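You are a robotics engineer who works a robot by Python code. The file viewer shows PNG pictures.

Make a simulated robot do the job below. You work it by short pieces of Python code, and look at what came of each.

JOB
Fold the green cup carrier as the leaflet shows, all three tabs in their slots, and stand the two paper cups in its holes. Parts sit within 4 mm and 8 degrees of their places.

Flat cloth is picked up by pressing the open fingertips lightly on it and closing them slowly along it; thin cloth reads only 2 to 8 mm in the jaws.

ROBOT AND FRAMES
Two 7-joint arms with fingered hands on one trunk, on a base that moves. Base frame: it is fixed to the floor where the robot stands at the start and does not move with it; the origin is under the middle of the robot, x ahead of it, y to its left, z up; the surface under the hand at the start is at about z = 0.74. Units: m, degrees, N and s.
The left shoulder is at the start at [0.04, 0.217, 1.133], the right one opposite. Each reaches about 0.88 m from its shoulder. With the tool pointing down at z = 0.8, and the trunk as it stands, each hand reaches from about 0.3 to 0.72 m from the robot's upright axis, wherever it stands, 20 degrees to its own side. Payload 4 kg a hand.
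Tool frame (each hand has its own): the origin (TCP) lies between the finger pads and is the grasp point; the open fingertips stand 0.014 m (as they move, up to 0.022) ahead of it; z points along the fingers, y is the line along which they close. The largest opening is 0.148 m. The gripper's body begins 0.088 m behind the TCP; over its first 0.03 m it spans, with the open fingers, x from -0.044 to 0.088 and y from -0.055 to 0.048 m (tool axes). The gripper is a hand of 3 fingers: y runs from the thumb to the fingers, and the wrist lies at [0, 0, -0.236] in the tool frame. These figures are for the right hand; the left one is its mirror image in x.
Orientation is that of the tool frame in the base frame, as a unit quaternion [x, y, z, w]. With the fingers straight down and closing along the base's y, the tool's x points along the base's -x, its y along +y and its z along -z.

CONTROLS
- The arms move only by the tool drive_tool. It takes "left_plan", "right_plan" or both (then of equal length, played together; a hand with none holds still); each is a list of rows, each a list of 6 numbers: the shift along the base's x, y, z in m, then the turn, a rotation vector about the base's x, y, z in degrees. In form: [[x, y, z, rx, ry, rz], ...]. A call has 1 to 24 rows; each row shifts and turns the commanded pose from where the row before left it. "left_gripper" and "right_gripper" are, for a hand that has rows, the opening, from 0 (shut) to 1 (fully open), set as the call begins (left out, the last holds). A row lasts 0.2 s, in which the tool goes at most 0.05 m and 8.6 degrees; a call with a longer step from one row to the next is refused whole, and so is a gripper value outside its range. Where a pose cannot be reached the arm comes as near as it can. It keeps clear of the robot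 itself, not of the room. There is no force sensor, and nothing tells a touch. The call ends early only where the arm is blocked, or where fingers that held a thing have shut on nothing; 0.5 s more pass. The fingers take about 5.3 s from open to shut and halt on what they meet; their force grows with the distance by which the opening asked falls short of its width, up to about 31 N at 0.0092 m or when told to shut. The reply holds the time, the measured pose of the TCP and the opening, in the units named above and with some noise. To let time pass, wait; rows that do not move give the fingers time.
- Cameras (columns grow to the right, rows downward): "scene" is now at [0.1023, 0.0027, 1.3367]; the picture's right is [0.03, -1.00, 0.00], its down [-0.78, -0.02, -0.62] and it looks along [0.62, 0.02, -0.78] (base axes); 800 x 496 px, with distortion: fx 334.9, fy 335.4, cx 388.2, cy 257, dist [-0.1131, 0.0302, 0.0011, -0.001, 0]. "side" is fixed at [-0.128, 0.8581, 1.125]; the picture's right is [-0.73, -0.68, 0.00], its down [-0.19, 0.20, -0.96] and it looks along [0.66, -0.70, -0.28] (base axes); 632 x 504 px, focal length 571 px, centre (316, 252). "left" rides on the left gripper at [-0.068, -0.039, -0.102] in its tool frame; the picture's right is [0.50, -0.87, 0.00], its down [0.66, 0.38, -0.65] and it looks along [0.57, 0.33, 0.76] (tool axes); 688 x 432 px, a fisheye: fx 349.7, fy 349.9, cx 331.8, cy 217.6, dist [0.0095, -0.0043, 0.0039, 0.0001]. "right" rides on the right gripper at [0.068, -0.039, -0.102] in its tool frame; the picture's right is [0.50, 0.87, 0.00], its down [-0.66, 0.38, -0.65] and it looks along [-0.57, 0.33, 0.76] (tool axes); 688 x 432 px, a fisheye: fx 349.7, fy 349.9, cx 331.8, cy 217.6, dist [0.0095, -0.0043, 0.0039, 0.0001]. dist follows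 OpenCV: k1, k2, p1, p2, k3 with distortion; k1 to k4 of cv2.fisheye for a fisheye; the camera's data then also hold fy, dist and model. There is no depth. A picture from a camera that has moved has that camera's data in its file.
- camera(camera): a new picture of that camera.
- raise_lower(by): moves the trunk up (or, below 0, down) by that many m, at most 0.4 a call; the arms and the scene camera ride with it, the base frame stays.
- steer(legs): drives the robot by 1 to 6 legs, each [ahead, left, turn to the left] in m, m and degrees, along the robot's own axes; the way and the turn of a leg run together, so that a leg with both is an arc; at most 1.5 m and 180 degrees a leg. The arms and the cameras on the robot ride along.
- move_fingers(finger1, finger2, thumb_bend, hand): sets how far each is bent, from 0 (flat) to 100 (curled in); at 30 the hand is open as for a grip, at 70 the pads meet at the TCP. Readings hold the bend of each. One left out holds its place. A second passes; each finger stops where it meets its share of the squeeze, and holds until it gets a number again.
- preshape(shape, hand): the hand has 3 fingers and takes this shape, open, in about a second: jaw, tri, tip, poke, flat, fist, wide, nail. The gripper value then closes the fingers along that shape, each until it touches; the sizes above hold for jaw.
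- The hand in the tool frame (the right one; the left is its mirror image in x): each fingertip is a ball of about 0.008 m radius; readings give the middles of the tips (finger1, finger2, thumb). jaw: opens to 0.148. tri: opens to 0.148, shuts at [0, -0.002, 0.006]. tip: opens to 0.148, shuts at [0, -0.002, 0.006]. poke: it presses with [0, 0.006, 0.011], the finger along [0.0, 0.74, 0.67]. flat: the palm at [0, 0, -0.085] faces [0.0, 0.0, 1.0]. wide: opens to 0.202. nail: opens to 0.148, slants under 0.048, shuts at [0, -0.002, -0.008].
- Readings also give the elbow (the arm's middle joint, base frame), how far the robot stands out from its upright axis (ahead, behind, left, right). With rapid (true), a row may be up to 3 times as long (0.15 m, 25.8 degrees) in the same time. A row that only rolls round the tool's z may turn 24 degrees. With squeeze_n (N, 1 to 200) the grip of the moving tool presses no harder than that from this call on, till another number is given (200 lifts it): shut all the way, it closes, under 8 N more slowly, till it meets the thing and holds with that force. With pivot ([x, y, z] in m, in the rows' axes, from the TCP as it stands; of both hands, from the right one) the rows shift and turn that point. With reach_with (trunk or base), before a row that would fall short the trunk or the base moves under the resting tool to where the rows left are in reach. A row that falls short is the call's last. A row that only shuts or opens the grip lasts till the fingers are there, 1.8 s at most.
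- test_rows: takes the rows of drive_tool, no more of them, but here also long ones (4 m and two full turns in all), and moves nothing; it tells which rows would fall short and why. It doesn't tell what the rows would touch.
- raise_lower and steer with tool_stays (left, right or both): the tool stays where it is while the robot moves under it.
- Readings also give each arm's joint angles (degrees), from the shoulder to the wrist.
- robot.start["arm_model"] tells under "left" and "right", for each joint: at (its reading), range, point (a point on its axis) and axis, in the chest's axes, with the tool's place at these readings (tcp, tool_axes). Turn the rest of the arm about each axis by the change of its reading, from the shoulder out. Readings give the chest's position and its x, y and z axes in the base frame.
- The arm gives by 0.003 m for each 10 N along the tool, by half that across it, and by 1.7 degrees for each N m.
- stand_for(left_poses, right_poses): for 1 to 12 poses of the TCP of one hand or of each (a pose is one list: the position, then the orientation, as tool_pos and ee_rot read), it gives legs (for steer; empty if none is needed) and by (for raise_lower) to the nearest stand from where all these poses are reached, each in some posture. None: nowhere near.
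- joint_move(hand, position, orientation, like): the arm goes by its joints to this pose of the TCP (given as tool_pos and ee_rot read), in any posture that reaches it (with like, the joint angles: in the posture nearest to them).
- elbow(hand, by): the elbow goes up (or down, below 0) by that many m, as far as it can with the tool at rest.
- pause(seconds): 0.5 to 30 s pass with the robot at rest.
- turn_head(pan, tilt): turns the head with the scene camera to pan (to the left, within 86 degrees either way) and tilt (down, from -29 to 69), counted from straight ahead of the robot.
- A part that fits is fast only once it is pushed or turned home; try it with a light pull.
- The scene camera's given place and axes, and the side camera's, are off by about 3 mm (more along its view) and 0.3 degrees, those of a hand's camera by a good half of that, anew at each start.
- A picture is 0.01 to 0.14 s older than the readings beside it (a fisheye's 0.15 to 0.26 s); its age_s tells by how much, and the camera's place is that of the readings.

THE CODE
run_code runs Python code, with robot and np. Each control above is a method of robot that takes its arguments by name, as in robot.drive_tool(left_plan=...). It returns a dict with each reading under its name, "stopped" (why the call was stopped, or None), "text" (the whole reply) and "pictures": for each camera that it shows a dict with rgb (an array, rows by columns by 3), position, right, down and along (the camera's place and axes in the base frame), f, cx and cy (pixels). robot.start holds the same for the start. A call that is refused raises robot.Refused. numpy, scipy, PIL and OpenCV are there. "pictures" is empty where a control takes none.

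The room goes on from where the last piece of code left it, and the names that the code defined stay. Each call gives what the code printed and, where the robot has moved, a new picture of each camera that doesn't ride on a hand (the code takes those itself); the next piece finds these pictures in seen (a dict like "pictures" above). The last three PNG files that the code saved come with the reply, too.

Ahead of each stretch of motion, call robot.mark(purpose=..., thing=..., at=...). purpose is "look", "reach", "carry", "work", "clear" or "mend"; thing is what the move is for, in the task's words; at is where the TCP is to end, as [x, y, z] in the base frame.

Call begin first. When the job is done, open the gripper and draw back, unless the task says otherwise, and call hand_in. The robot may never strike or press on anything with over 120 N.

Request:
begin()

```text
The code runs in /workdir/runs/start0.
clock: 0.0
left_tool_pos: [0.5425, 0.2703, 0.9983]
left_ee_rot: [0.0, 1.0, 0.0, -0.001]
left_gripper_width: 0.1478
left_shape: jaw
left_bend: [30.0, 30.0, 30.0]
left_fingertips: [[-0.0706, 0.041, 0.0059], [0.0705, 0.0407, 0.0057], [0.0005, -0.0821, 0.0061]]
left_joint angles: [105.5, 42.6, -95.9, 87.1, -118.1, 116.7, -84.6]
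left_elbow: [0.3178, 0.4406, 1.2067]
right_tool_pos: [0.4816, -0.1202, 0.9939]
right_ee_rot: [0.0, 1.0, 0.0, 0.0]
right_gripper_width: 0.1479
right_shape: jaw
right_bend: [30.0, 30.0, 30.0]
right_fingertips: [[0.0703, 0.0409, 0.0064], [-0.0719, 0.0417, 0.0059], [-0.0002, -0.0829, 0.006]]
right_joint angles: [98.7, 30.0, -83.7, 101.5, -123.0, 122.5, 120.3]
right_elbow: [0.3678, -0.3752, 1.1861]
trunk travel left (down, up): [-0.303, 0.202]
robot x, y, heading: [-0.0029, -0.0004, -0.2]
stands out: [0.638, 0.276, 0.514, 0.437]
chest position: [0.0049, 0.0008, 1.1318]
chest axes: [[1.0, 0.0, -0.0049], [0.0, 1.0, -0.0005], [0.0049, 0.0005, 1.0]]
head pan, tilt: [1.5, 51.4]
at 0 s; pictures: scene, side
```

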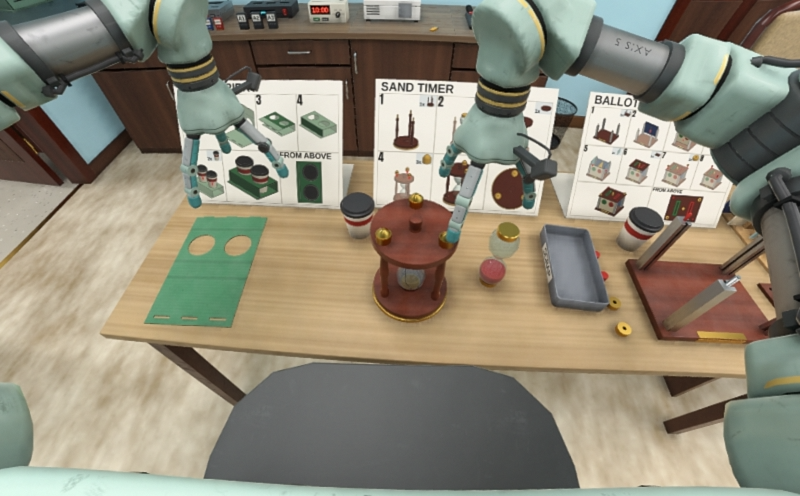

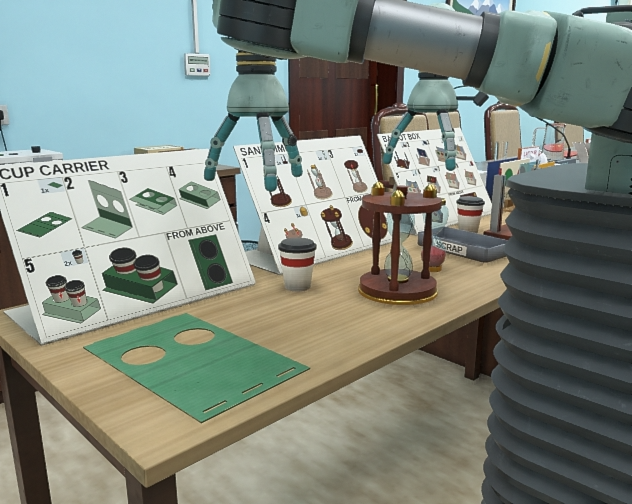

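```python
from PIL import Image
import cv2, os, json
print(os.getcwd())
print(robot.start.keys())
print(robot.start['text'][:200])
print(robot.start['arm_model'])
P={}
for c in ['scene','side','left','right']:
    r=robot.camera(camera=c)
    P[c]=r['pictures'][c]
    print(c,{k:v for k,v in P[c].items() if k!='rgb'})
    Image.fromarray(P[c]['rgb']).save(f'{c}0.png')
def crop(im,box,s,name):
    a=Image.fromarray(im).crop(box)
    a=a.resize((int(a.width*s),int(a.height*s)),Image.LANCZOS)
    a.save(name)
crop(P['side']['rgb'],(0,140,270,350),5,'leaf.png')
```

```text
/workdir/runs/start0
dict_keys(['stopped', 'text', 'clock', 'left_tool_pos', 'left_ee_rot', 'left_gripper_width', 'left_shape', 'left_bend', 'left_fingertips', 'left_joint angles', 'left_elbow', 'right_tool_pos', 'right_ee_rot', 'right_gripper_width', 'right_shape', 'right_bend', 'right_fingertips', 'right_joint angles', 'right_elbow', 'trunk travel left (down, up)', 'robot x, y, heading', 'stands out', 'chest position', 'chest axes', 'head pan, tilt', 'pictures', 'arm_model'])
clock: 0.0
left_tool_pos: [0.5425, 0.2703, 0.9983]
left_ee_rot: [0.0, 1.0, 0.0, -0.001]
left_gripper_width: 0.1478
left_shape: jaw
left_bend: [30.0, 30.0, 30.0]
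left_fingertips: [[-0.0706, 0.041, 0.00
{'left': {'at': [105.46, 42.6, -95.93, 87.13, -118.1, 116.69, -84.61], 'range': [[-66.0, 170.0], [-23.0, 147.0], [-147.0, 147.0], [2.0, 144.0], [-164.0, 164.0], [-164.0, 164.0], [-172.0, 172.0]], 'point': [[0.0344, 0.1458, 0.0011], [0.0344, 0.2159, 0.0011], [0.1121, 0.2901, 0.023], [0.3135, 0.4411, 0.0766], [0.3969, 0.4006, 0.0908], [0.5312, 0.2688, 0.1083], [0.5317, 0.2689, 0.0533]], 'axis': [[0.0, -1.0, -0.0005], [-0.2712, -0.0005, 0.9625], [-0.7085, -0.6768, -0.2], [0.2024, 0.0766, -0.9763], [-0.7107, 0.6974, -0.0926], [0.0766, 0.8619, 0.5013], [-0.0089, -0.0005, 1.0]], 'slides': [False, False, False, False, False, False, False], 'tcp': [0.5333, 0.269, -0.1274], 'tool_axes': [[-1.0, -0.0003, -0.0089], [-0.0003, 1.0, 0.0005], [0.0089, 0.0005, -1.0]]}, 'right': {'at': [98.66, 29.96, -83.66, 101.54, -123.02, 122.52, 120.35], 'range': [[-66.0, 170.0], [-23.0, 147.0], [-147.0, 147.0], [2.0, 144.0], [-164.0, 164.0], [-164.0, 164.0], [-172.0, 172.0]], 'point': [[0.0344, -0.147, 0.0009], [0.0344, -0.2172, 0.0009], [0.1282, -0.2719, 0.0156], [0.3612, -0.3737, 0.0556], [0.4153, -0.2994, 0.0745], [0.4705, -0.1211, 0.104], [0.471, -0.1211, 0.049]], 'axis': [[0.0, -1.0, -0.0005], [0.1555, 0.0005, -0.9878], [0.8559, -0.4994, 0.1344], [-0.209, -0.0962, 0.9732], [0.2923, 0.9435, 0.156], [-0.4327, 0.7475, -0.5039], [0.0093, 0.0004, -1.0]], 'slides': [False, False, False, False, False, False, False], 'tcp': [0.4727, -0.1211, -0.1317], 'tool_axes': [[-1.0, 0.0002, -0.0093], [0.0001, 1.0, 0.0004], [0.0093, 0.0004, -1.0]]}}
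scene {'position': array([0.1023, 0.0027, 1.3367]), 'right': array([ 2.580e-02, -9.997e-01,  4.000e-04]), 'down': array([-0.7839, -0.0205, -0.6205]), 'along': array([ 0.6203,  0.0157, -0.7842]), 'f': 334.9, 'cx': 388.2, 'cy': 257.0, 'fy': 335.4, 'dist': array([-0.1131,  0.0302,  0.0011, -0.001 ,  0.    ]), 'model': 'radial', 'age_s': 0.03}
side {'position': array([-0.128 ,  0.8581,  1.125 ]), 'right': array([-0.7304, -0.683 ,  0.    ]), 'down': array([-0.188 ,  0.201 , -0.9614]), 'along': array([ 0.6566, -0.7022, -0.2752]), 'f': 571.4, 'cx': 316.0, 'cy': 252.0, 'age_s': 0.049}
left {'position': array([0.6096, 0.2307, 1.1007]), 'right': array([-4.988e-01, -8.668e-01,  8.000e-04]), 'down': array([-0.6557,  0.3778,  0.6537]), 'along': array([-0.5669,  0.3255, -0.7567]), 'f': 349.7, 'cx': 331.8, 'cy': 217.6, 'fy': 349.9, 'dist': array([ 0.0095, -0.0043,  0.0039,  0.0001]), 'model': 'fisheye', 'age_s': 0.192}
right {'position': array([ 0.4142, -0.1593,  1.0971]), 'right': array([-0.4998,  0.8662, -0.    ]), 'down': array([0.6559, 0.3784, 0.6532]), 'along': array([ 0.5658,  0.3265, -0.7572]), 'f': 349.7, 'cx': 331.8, 'cy': 217.6, 'fy': 349.9, 'dist': array([ 0.0095, -0.0043,  0.0039,  0.0001]), 'model': 'fisheye', 'age_s': 0.226}
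at 0 s; pictures: left0.png, right0.png, leaf.png
```

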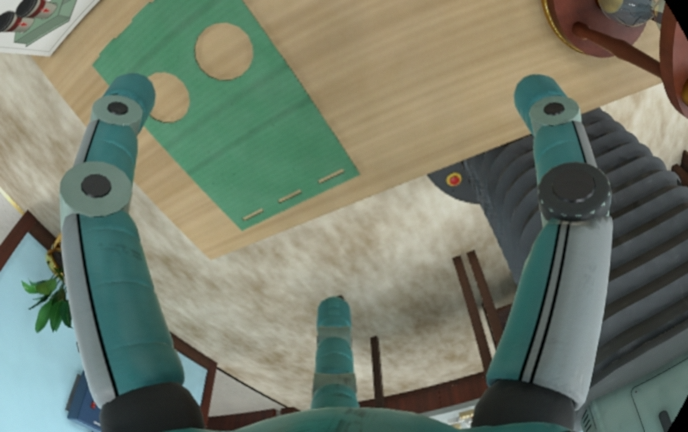

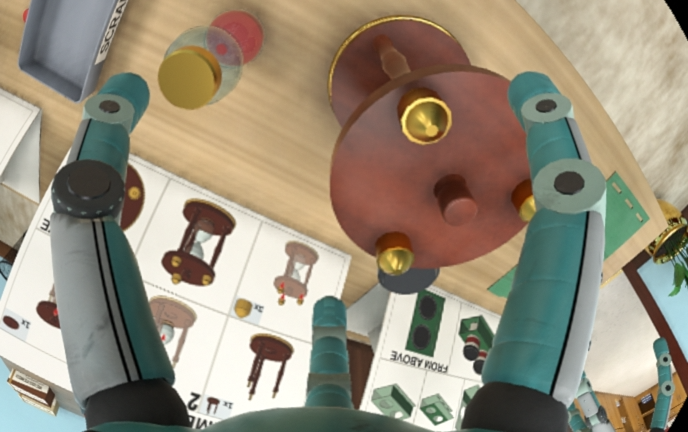

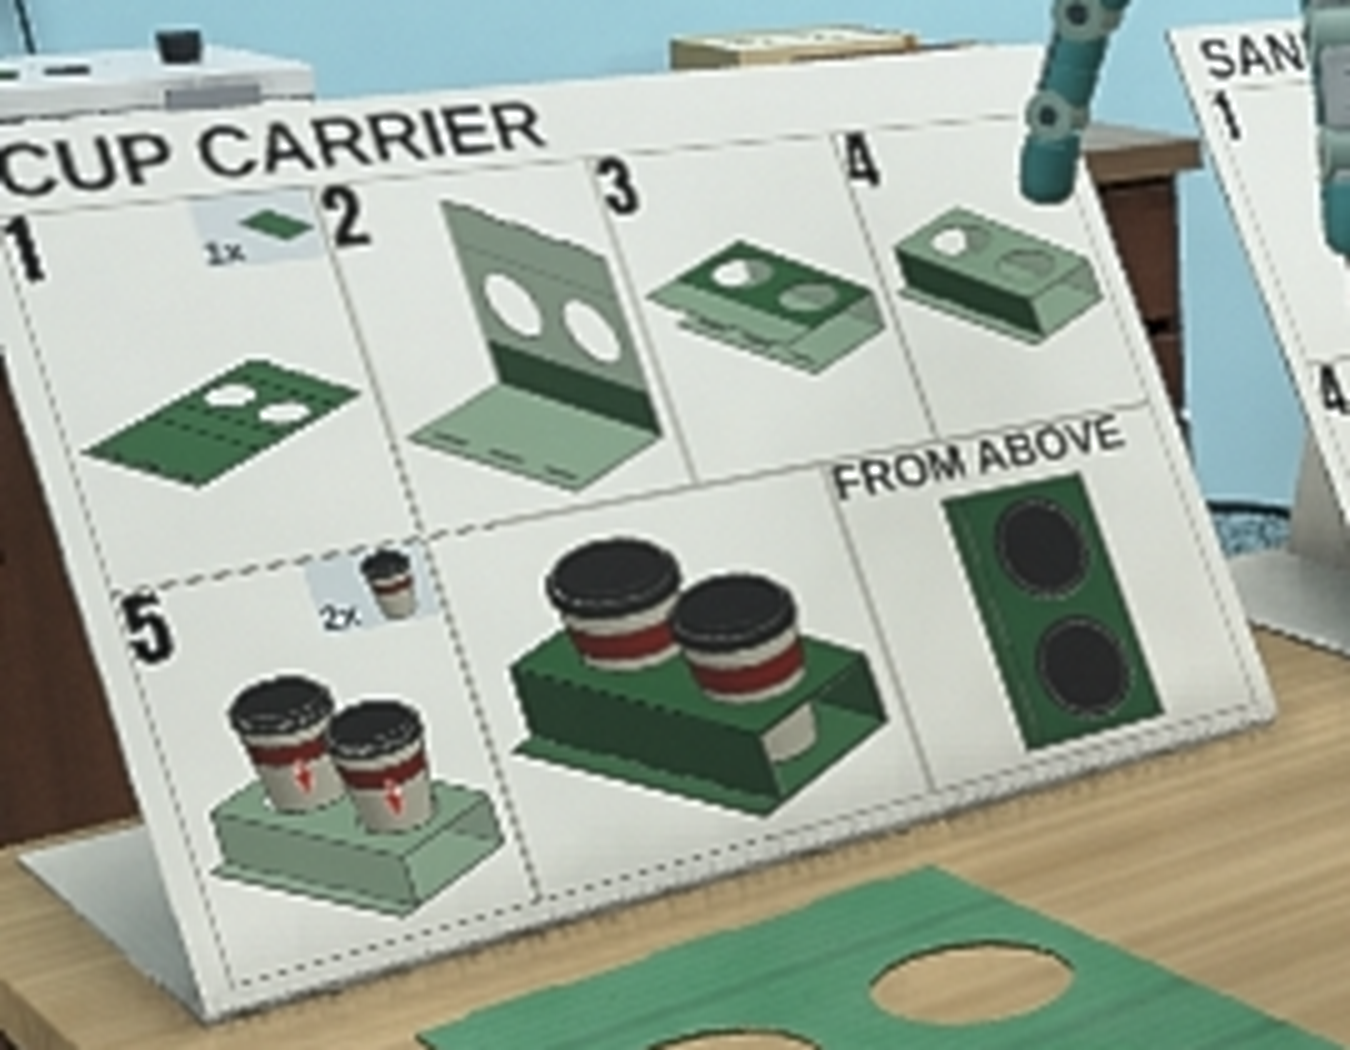

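```python
from scipy.spatial.transform import Rotation as Rot
from scipy.optimize import least_squares
def Kof(c): return np.array([[c['f'],0,c['cx']],[0,c.get('fy',c['f']),c['cy']],[0,0,1.]])
def Rof(c): return np.array([c['right'],c['down'],c['along']])
def proj(c,X):
    X=np.asarray(X,float); sh=X.shape[:-1]; X=X.reshape(-1,3)
    p=(X-c['position'])@Rof(c).T
    m=c.get('model'); fx=c['f']; fy=c.get('fy',fx)
    if m=='fisheye':
        r=np.hypot(p[:,0],p[:,1]); th=np.arctan2(r,p[:,2]); k=c['dist']
        td=th*(1+k[0]*th**2+k[1]*th**4+k[2]*th**6+k[3]*th**8)
        x=p[:,0]/np.maximum(r,1e-9)*td; y=p[:,1]/np.maximum(r,1e-9)*td
    else:
        x=p[:,0]/p[:,2]; y=p[:,1]/p[:,2]
        if m=='radial':
            k1,k2,p1,p2,k3=c['dist']; r2=x*x+y*y; d=1+k1*r2+k2*r2**2+k3*r2**3
            x,y=x*d+2*p1*x*y+p2*(r2+2*x*x), y*d+p1*(r2+2*y*y)+2*p2*x*y
    return np.stack([fx*x+c['cx'],fy*y+c['cy']],-1).reshape(sh+(2,))
def ray(c,uv):
    uv=np.asarray(uv,float).reshape(-1,1,2); m=c.get('model')
    if m=='fisheye': n=cv2.fisheye.undistortPoints(uv,Kof(c),np.array(c['dist']))
    elif m=='radial': n=cv2.undistortPointsIter(uv,Kof(c),np.array(c['dist']),None,None,(3,100,1e-9))
    else: n=cv2.undistortPoints(uv,Kof(c),None)
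    n=n.reshape(-1,2); d=np.c_[n,np.ones(len(n))]@Rof(c)
    return d/np.linalg.norm(d,axis=1)[:,None]
def onz(c,uv,z):
    d=ray(c,uv); t=(z-c['position'][2])/d[:,2]
    return c['position']+d*t[:,None]
def tri(obs):
    A=np.zeros((3,3)); b=np.zeros(3)
    for c,uv in obs:
        d=ray(c,uv)[0]; M=np.eye(3)-np.outer(d,d); A+=M; b+=M@c['position']
    X=np.linalg.solve(A,b)
    return X,[np.round(proj(c,X)-np.array(uv),1) for c,uv in obs]
def shot(cam,n=1):
    acc=None
    for i in range(n):
        c=robot.camera(camera=cam)['pictures'][cam]
        acc=c['rgb'].astype(float) if acc is None else acc+c['rgb']
    c=dict(c); c['rgb']=np.clip(acc/n+.5,0,255).astype(np.uint8); return c
def ortho(c,x0,x1,y0,y1,z,res=0.0005):
    xs=np.arange(x1,x0,-res); ys=np.arange(y1,y0,-res)
    X,Y=np.meshgrid(xs,ys,indexing='ij')
    uv=proj(c,np.stack([X,Y,np.full_like(X,z)],-1)).astype(np.float32)
    return cv2.remap(c['rgb'],uv[...,0],uv[...,1],cv2.INTER_CUBIC)
def gcrop(im,box,s,name,step=20):
    a=np.array(Image.fromarray(im).crop(box).resize((int((box[2]-box[0])*s),int((box[3]-box[1])*s)),Image.BICUBIC))
    for u in range((box[0]//step+1)*step,box[2],step):
        x=int((u-box[0]+.5)*s); cv2.line(a,(x,0),(x,8),(255,0,0),1); cv2.putText(a,str(u),(x-12,20),0,0.4,(255,0,0),1)
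        for v in range((box[1]//step+1)*step,box[3],step):
            y=int((v-box[1]+.5)*s); cv2.circle(a,(x,y),1,(255,0,0),-1)
    for v in range((box[1]//step+1)*step,box[3],step):
        y=int((v-box[1]+.5)*s); cv2.line(a,(0,y),(8,y),(255,0,0),1); cv2.putText(a,str(v),(10,y+4),0,0.4,(255,0,0),1)
    Image.fromarray(a).save(name)
for c in ['scene','side','left']: P[c]=shot(c,5)
gcrop(P['scene']['rgb'],(120,190,300,340),7,'a.png')
gcrop(P['side']['rgb'],(70,300,320,435),6,'b.png')
gcrop(P['left']['rgb'],(80,0,380,260),4.5,'c.png')
```

```text
at 0 s; pictures: a.png, b.png, c.png
```

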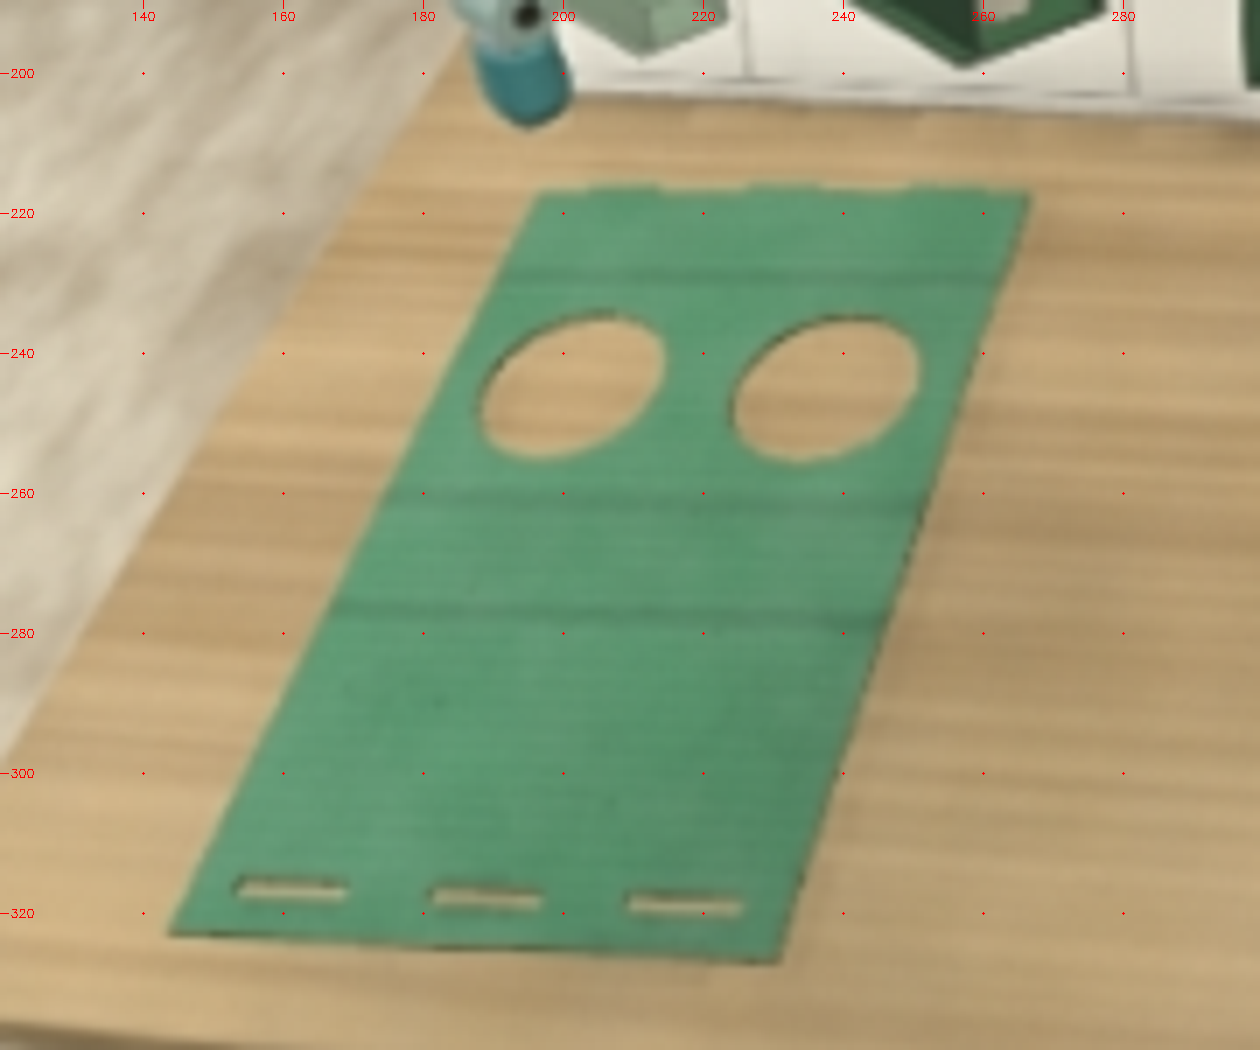

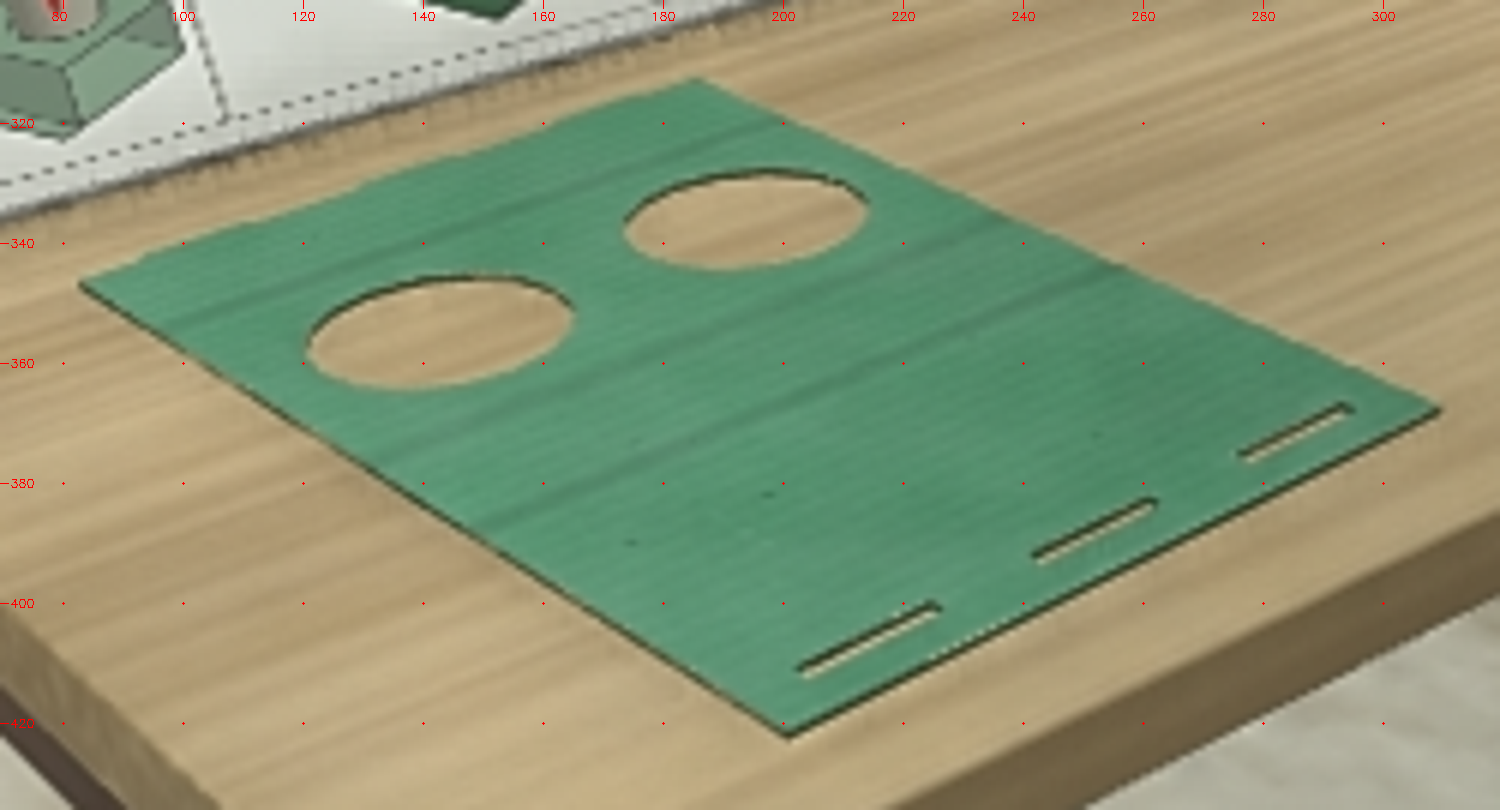

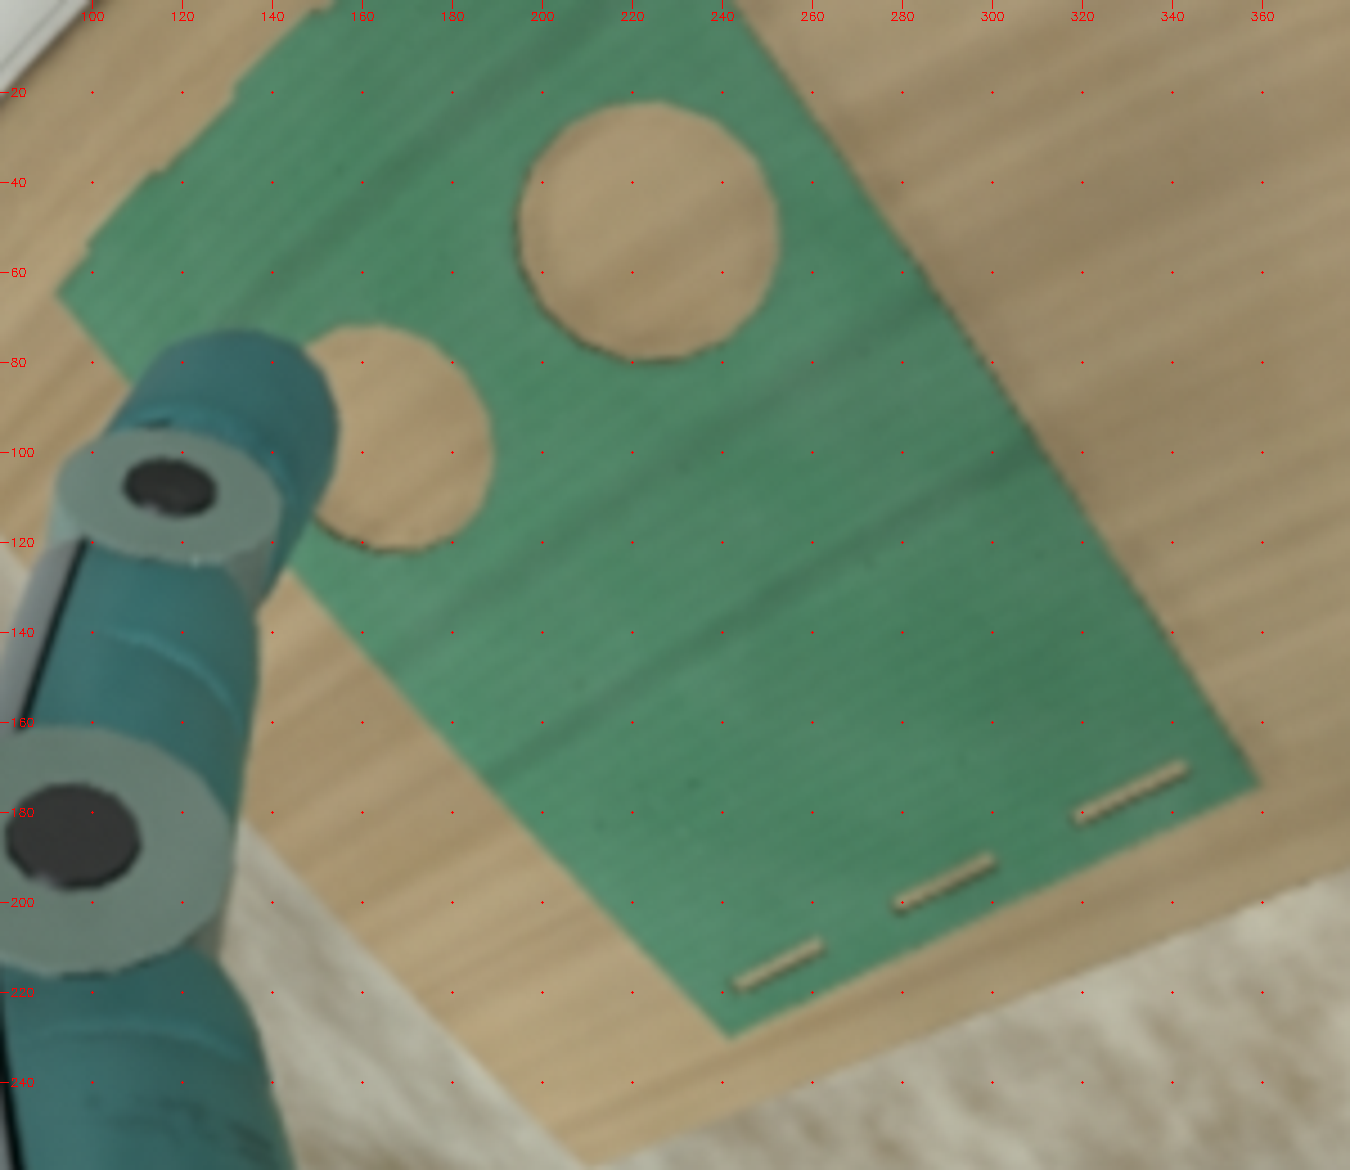

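```python
def px(box,s,x,y): return (box[0]+x/s-.5, box[1]+y/s-.5)
A=lambda x,y:(P['scene'],px((120,190),7,x,y))
B=lambda x,y:(P['side'],px((70,300),6,x,y))
C=lambda x,y:(P['left'],px((80,0),4.5,x,y))
pts={'nl':[A(166,934),B(789,733),C(731,1039)],
'nr':[A(778,961),B(1441,406),C(1263,785)],
'fl':[A(538,190),B(78,283),C(55,294)],
'fr':[A(1034,191),B(700,77)],
'slot1':[A(291,887),B(870,638),C(778,966)],
'slot2':[A(485,897),B(1095,529),C(944,885)],
'slot3':[A(684,904),B(1296,431),C(1130,794)],
'hole2':[A(825,389),B(746,218),C(647,233)]}
for k,o in pts.items():
    X,e=tri(o); print(k,np.round(X,4),e, [np.round(onz(c,uv,0.742)[0,:2],4) for c,uv in o])
ims=[ortho(P[c],0.36,0.76,0.25,0.57,0.742,0.0005) for c in ['scene','side','left']]
Image.fromarray(np.hstack(ims)).save('a.png')
Image.fromarray(ortho(P['scene'],0.3,0.9,-0.9,0.65,0.74,0.001)).save('b.png')
```

```text
nl [0.3845 0.5117 0.742 ] [array([1. , 1.1]), array([ 0.2, -1. ]), array([-1.8,  0.7])] [array([0.3869, 0.5153]), array([0.3828, 0.5131]), array([0.3842, 0.5085])]
nr [0.3859 0.3214 0.7421] [array([0.7, 0.9]), array([ 0.2, -1.1]), array([-1.8,  0.2])] [array([0.3878, 0.3236]), array([0.3839, 0.3239]), array([0.385 , 0.3193])]
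fl [0.6887 0.5135 0.7427] [array([0.7, 1.3]), array([-0.1, -1. ]), array([-2.1,  0.5])] [array([0.6941, 0.518 ]), array([0.6865, 0.5145]), array([0.6872, 0.5112])]
fr [0.6909 0.3234 0.7431] [array([0.3, 0.9]), array([-0.9, -1. ])] [array([0.6952, 0.3258]), array([0.6881, 0.3235])]
slot1 [0.4013 0.4787 0.7423] [array([0.9, 1.2]), array([ 0.2, -1.2]), array([-2. ,  0.5])] [array([0.4042, 0.4824]), array([0.3997, 0.4803]), array([0.4004, 0.4759])]
slot2 [0.4013 0.4167 0.7424] [array([0.8, 1.1]), array([ 0.3, -1.2]), array([-2. ,  0.3])] [array([0.4039, 0.4197]), array([0.3998, 0.4184]), array([0.4001, 0.4144])]
slot3 [0.4018 0.3545 0.7427] [array([0.9, 1.1]), array([ 0.1, -1.3]), array([-2. ,  0.3])] [array([0.4045, 0.3576]), array([0.4001, 0.3562]), array([0.4005, 0.3524])]
hole2 [0.5963 0.3716 0.7424] [array([0.8, 1. ]), array([ 0.3, -0.9]), array([-2.7,  0.6])] [array([0.5997, 0.3748]), array([0.5945, 0.3735]), array([0.5951, 0.3689])]
at 0 s; pictures: a.png, b.png
```

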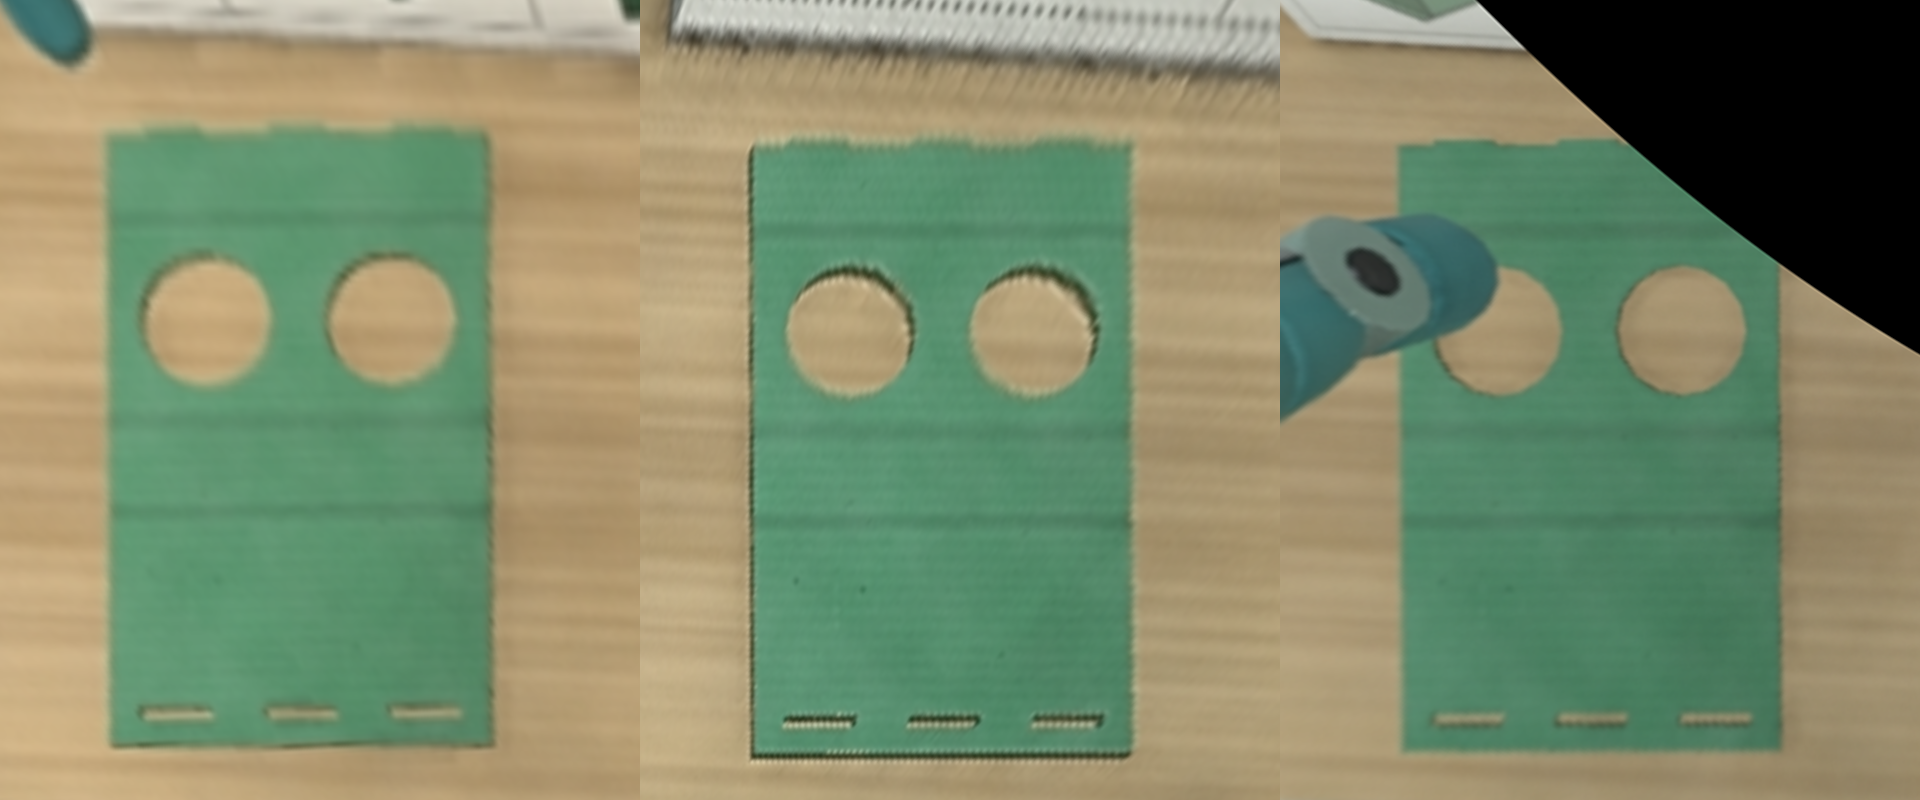

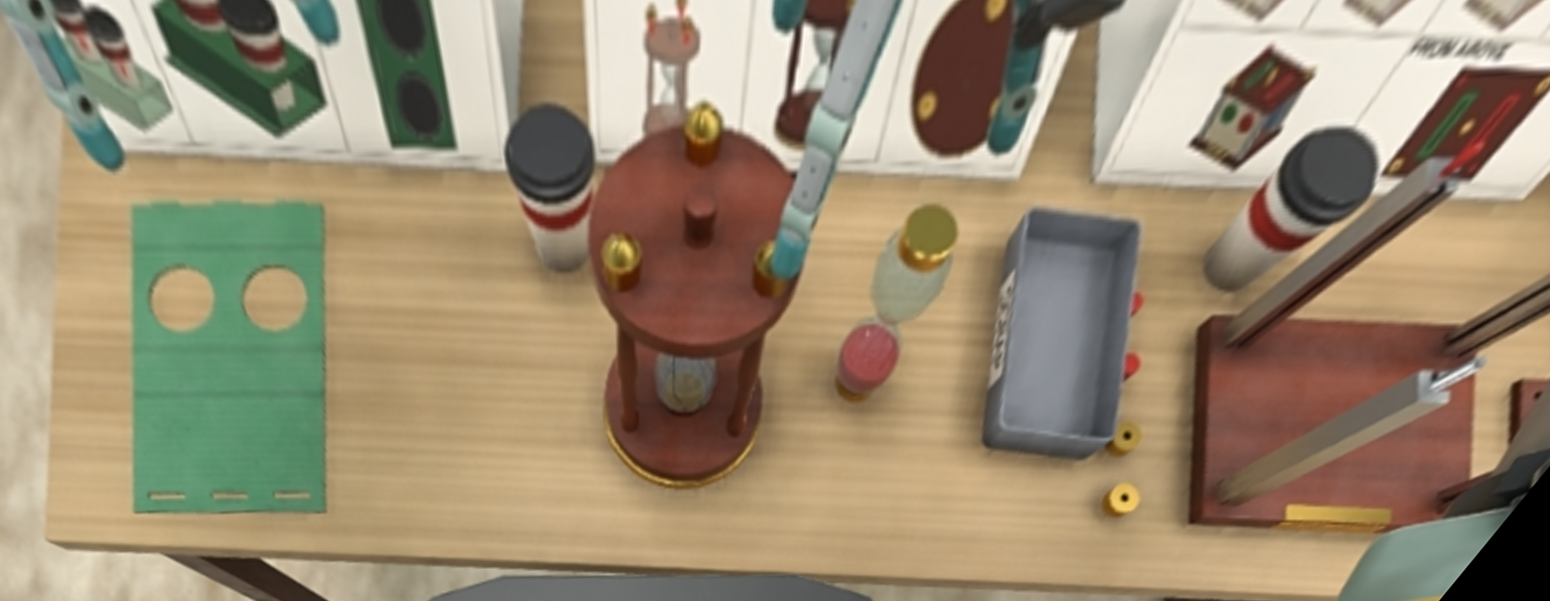

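```python
P['right']=shot('right',3)
ims=[ortho(P[c],0.30,0.90,0.40,0.70,0.740,0.0006) for c in ['scene','side','left']]
Image.fromarray(np.hstack(ims)).save('a.png')
fl=[ortho(P[c],-0.6,1.2,-0.4,1.5,0.0,0.0025) for c in ['scene','left']]
Image.fromarray(np.hstack(fl)).save('b.png')
gcrop(P['side']['rgb'],(190,20,500,310),4.5,'c.png')
```

```text
at 0 s; pictures: a.png, b.png, c.png
```

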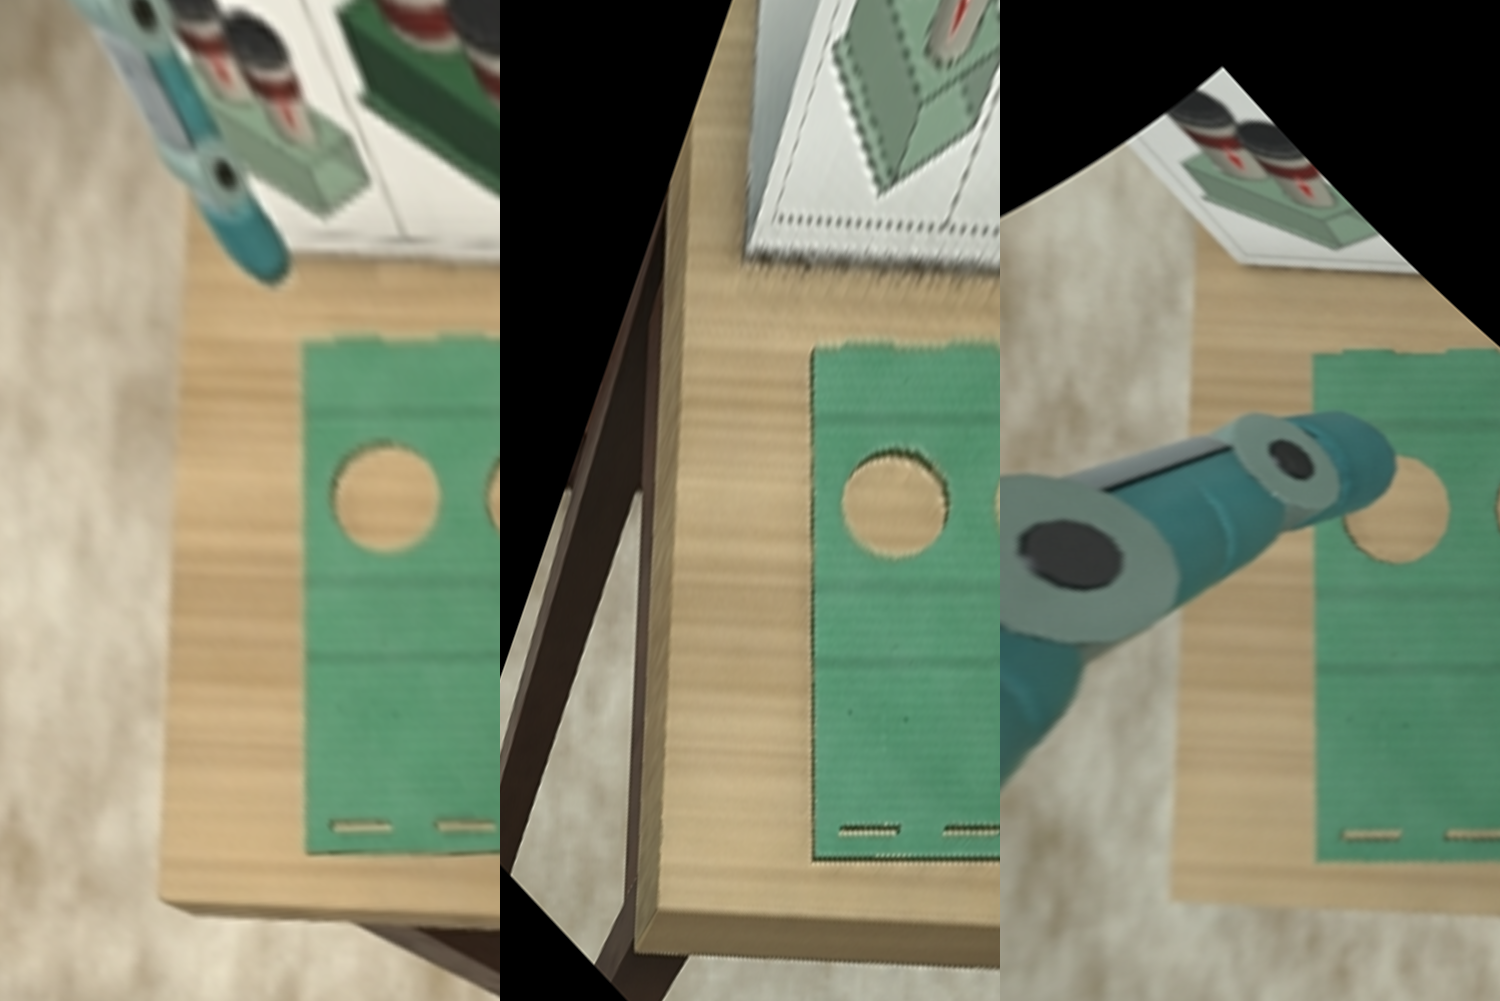

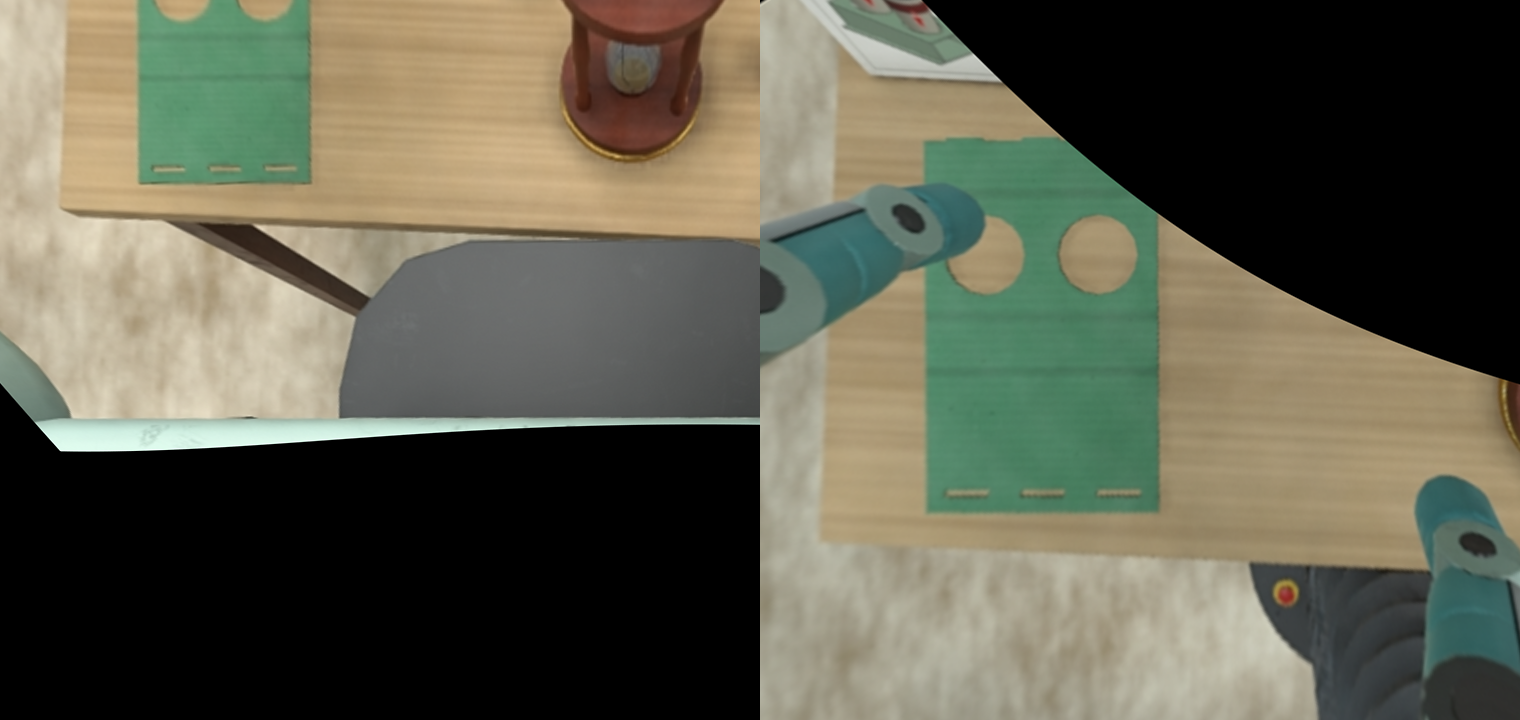

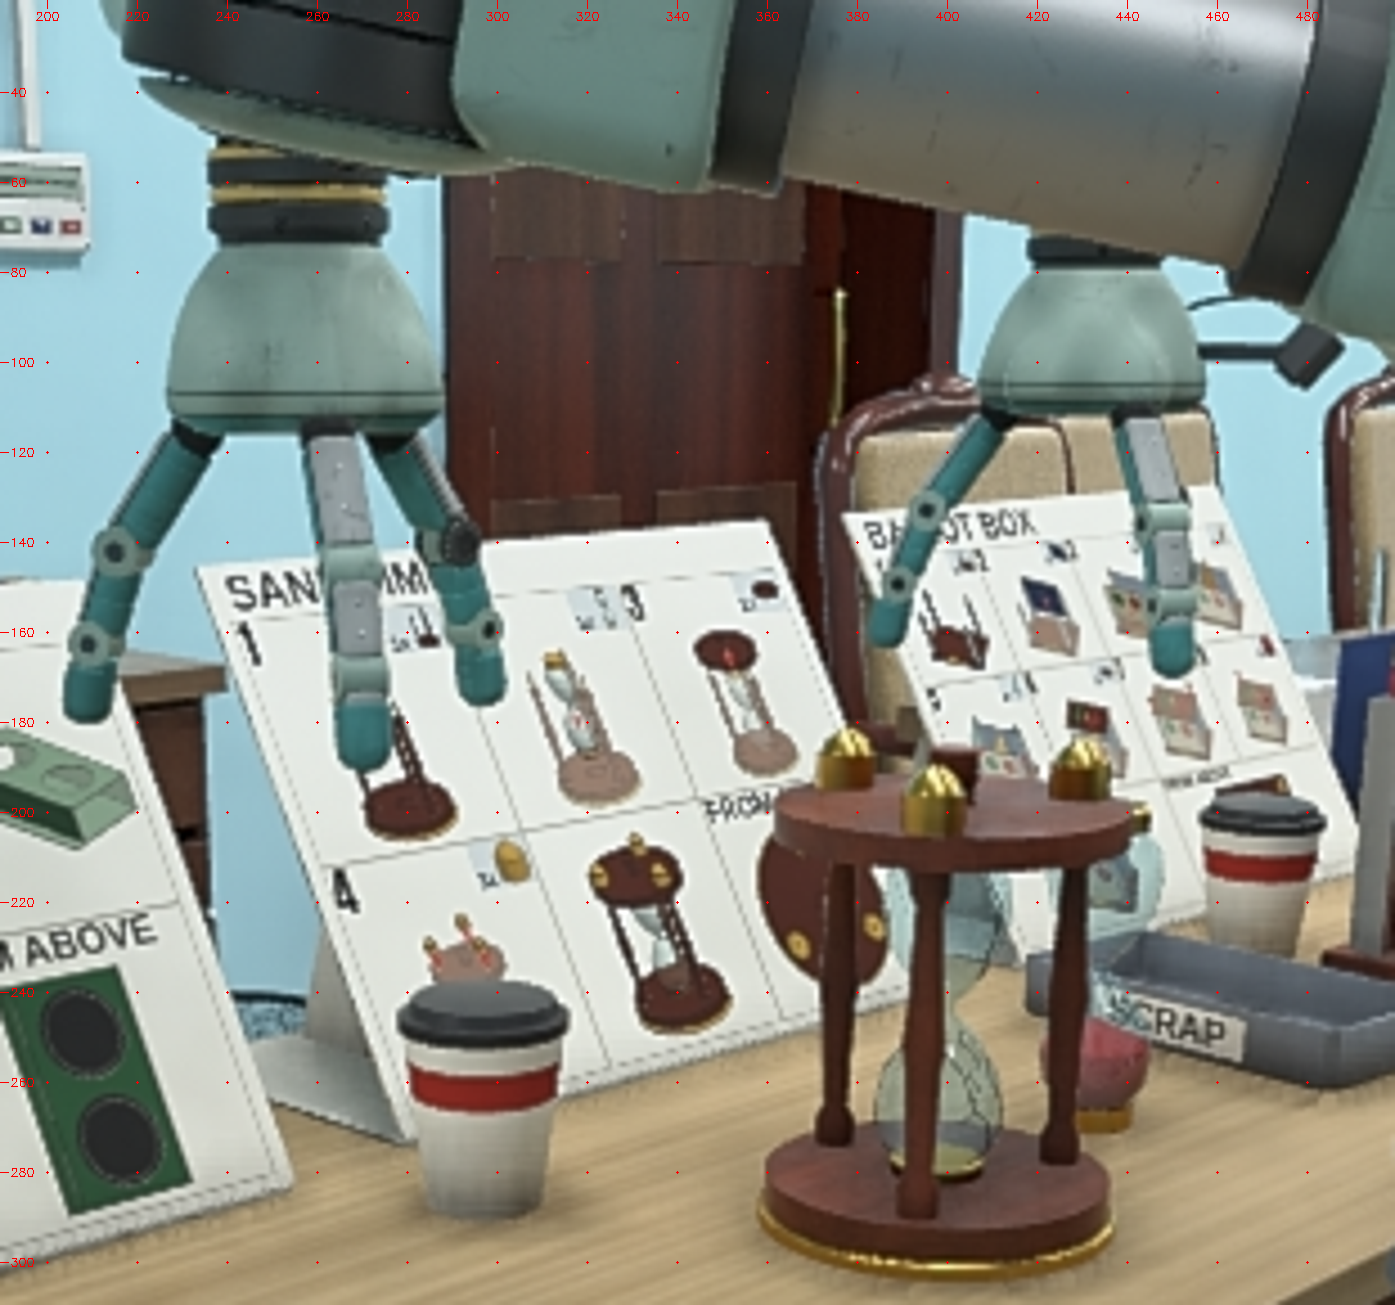

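```python
AM=robot.start['arm_model']
def rotm(a,th):
    a=np.asarray(a,float); a=a/np.linalg.norm(a); K=np.array([[0,-a[2],a[1]],[a[2],0,-a[0]],[-a[1],a[0],0]])
    return np.eye(3)+np.sin(th)*K+(1-np.cos(th))*K@K
def fk(h,q):
    m=AM[h]; R=np.eye(3); t=np.zeros(3); ps=[]; ax=[]
    for i in range(7):
        p=np.array(m['point'][i]); a=np.array(m['axis'][i])
        ps.append(R@p+t); ax.append(R@a)
        Ri=rotm(a,np.radians(q[i]-m['at'][i])); ti=p-Ri@p
        t=R@ti+t; R=R@Ri
    return R@np.array(m['tcp'])+t, R@np.array(m['tool_axes']).T, np.array(ps), np.array(ax)
def ik(h,p,Rt,q,it=60,lim=True):
    q=np.array(q,float); rg=np.array(AM[h]['range'])
    for k in range(it):
        x,R,ps,ax=fk(h,q)
        e=np.r_[p-x,0.3*Rot.from_matrix(Rt@R.T).as_rotvec()]
        if np.linalg.norm(e)<2e-4: break
        J=np.vstack([np.cross(ax,x-ps).T,0.3*ax.T])
        dq=J.T@np.linalg.solve(J@J.T+1e-4*np.eye(6),e)
        if lim:
            sat=((q<=rg[:,0]+1e-6)&(dq<0))|((q>=rg[:,1]-1e-6)&(dq>0))
            if sat.any():
                J[:,sat]=0; dq=J.T@np.linalg.solve(J@J.T+1e-4*np.eye(6),e)
        dq=np.degrees(dq); dq*=min(1,20/max(abs(dq).max(),1e-9)); q=q+dq
        if lim: q=np.clip(q,rg[:,0],rg[:,1])
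    return q,np.linalg.norm(e)
def chain(a1,a2,a3,s=0.02,x1=0.5,z0=0.741):
    t=np.radians(np.cumsum([a1,a2,a3])); L=[0.045,0.100,s]
    return x1+sum(l*np.cos(a) for l,a in zip(L,t)), z0+sum(l*np.sin(a) for l,a in zip(L,t)), a1+a2+a3
def Rleft(phi,tilt=0):
    R0=np.array([[-1,0,0],[0,0,-1],[0,-1,0]],float).T
    return rotm([0,-1,0],np.radians(phi))@rotm([0,0,1],np.radians(tilt))@R0
path=[(a,0,0) for a in range(0,90,10)]+[(90,a,0) for a in range(0,90,10)]+[(90,90,a) for a in range(0,91,10)]
rng=np.random.default_rng(0)
np.set_printoptions(suppress=True,precision=4,linewidth=160)
import time; t0=time.time()
for ry,cz,tilt in [(0.5,1.13,0),(0.5,1.13,15),(0.4,1.13,10)]:
    ch=np.array([0.005,ry,cz]); print('robot',ry,cz,tilt)
    sols=[]
    for k in range(25):
        rg=np.array(AM['left']['range']); q0=rng.uniform(rg[:,0],rg[:,1]); q0[:4]=np.array([60,40,-60,70])+rng.normal(0,25,4)
        x,z,ph=chain(*path[0]); q,e=ik('left',np.array([x,0.61,z])-ch,Rleft(ph,tilt),q0)
        if e<1e-3: sols.append(q)
    for q in sorted(sols,key=lambda q:(np.sign(q[5]),q[2]))[::2]:
        qs=[q]
        for pp in path[1:]:
            x,z,ph=chain(*pp); q2,e=ik('left',np.array([x,0.61,z])-ch,Rleft(ph,tilt),qs[-1],lim=False); qs.append(q2)
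        print(np.round(qs[0]),np.round(qs[-1]),np.round(fk('left',qs[0])[2][3]+ch,2))
print(time.time()-t0)
```

```text
robot 0.5 1.13 0
robot 0.5 1.13 15
robot 0.4 1.13 10
0.9283773899078369
at 0 s; pictures: none, as the robot has not moved
```

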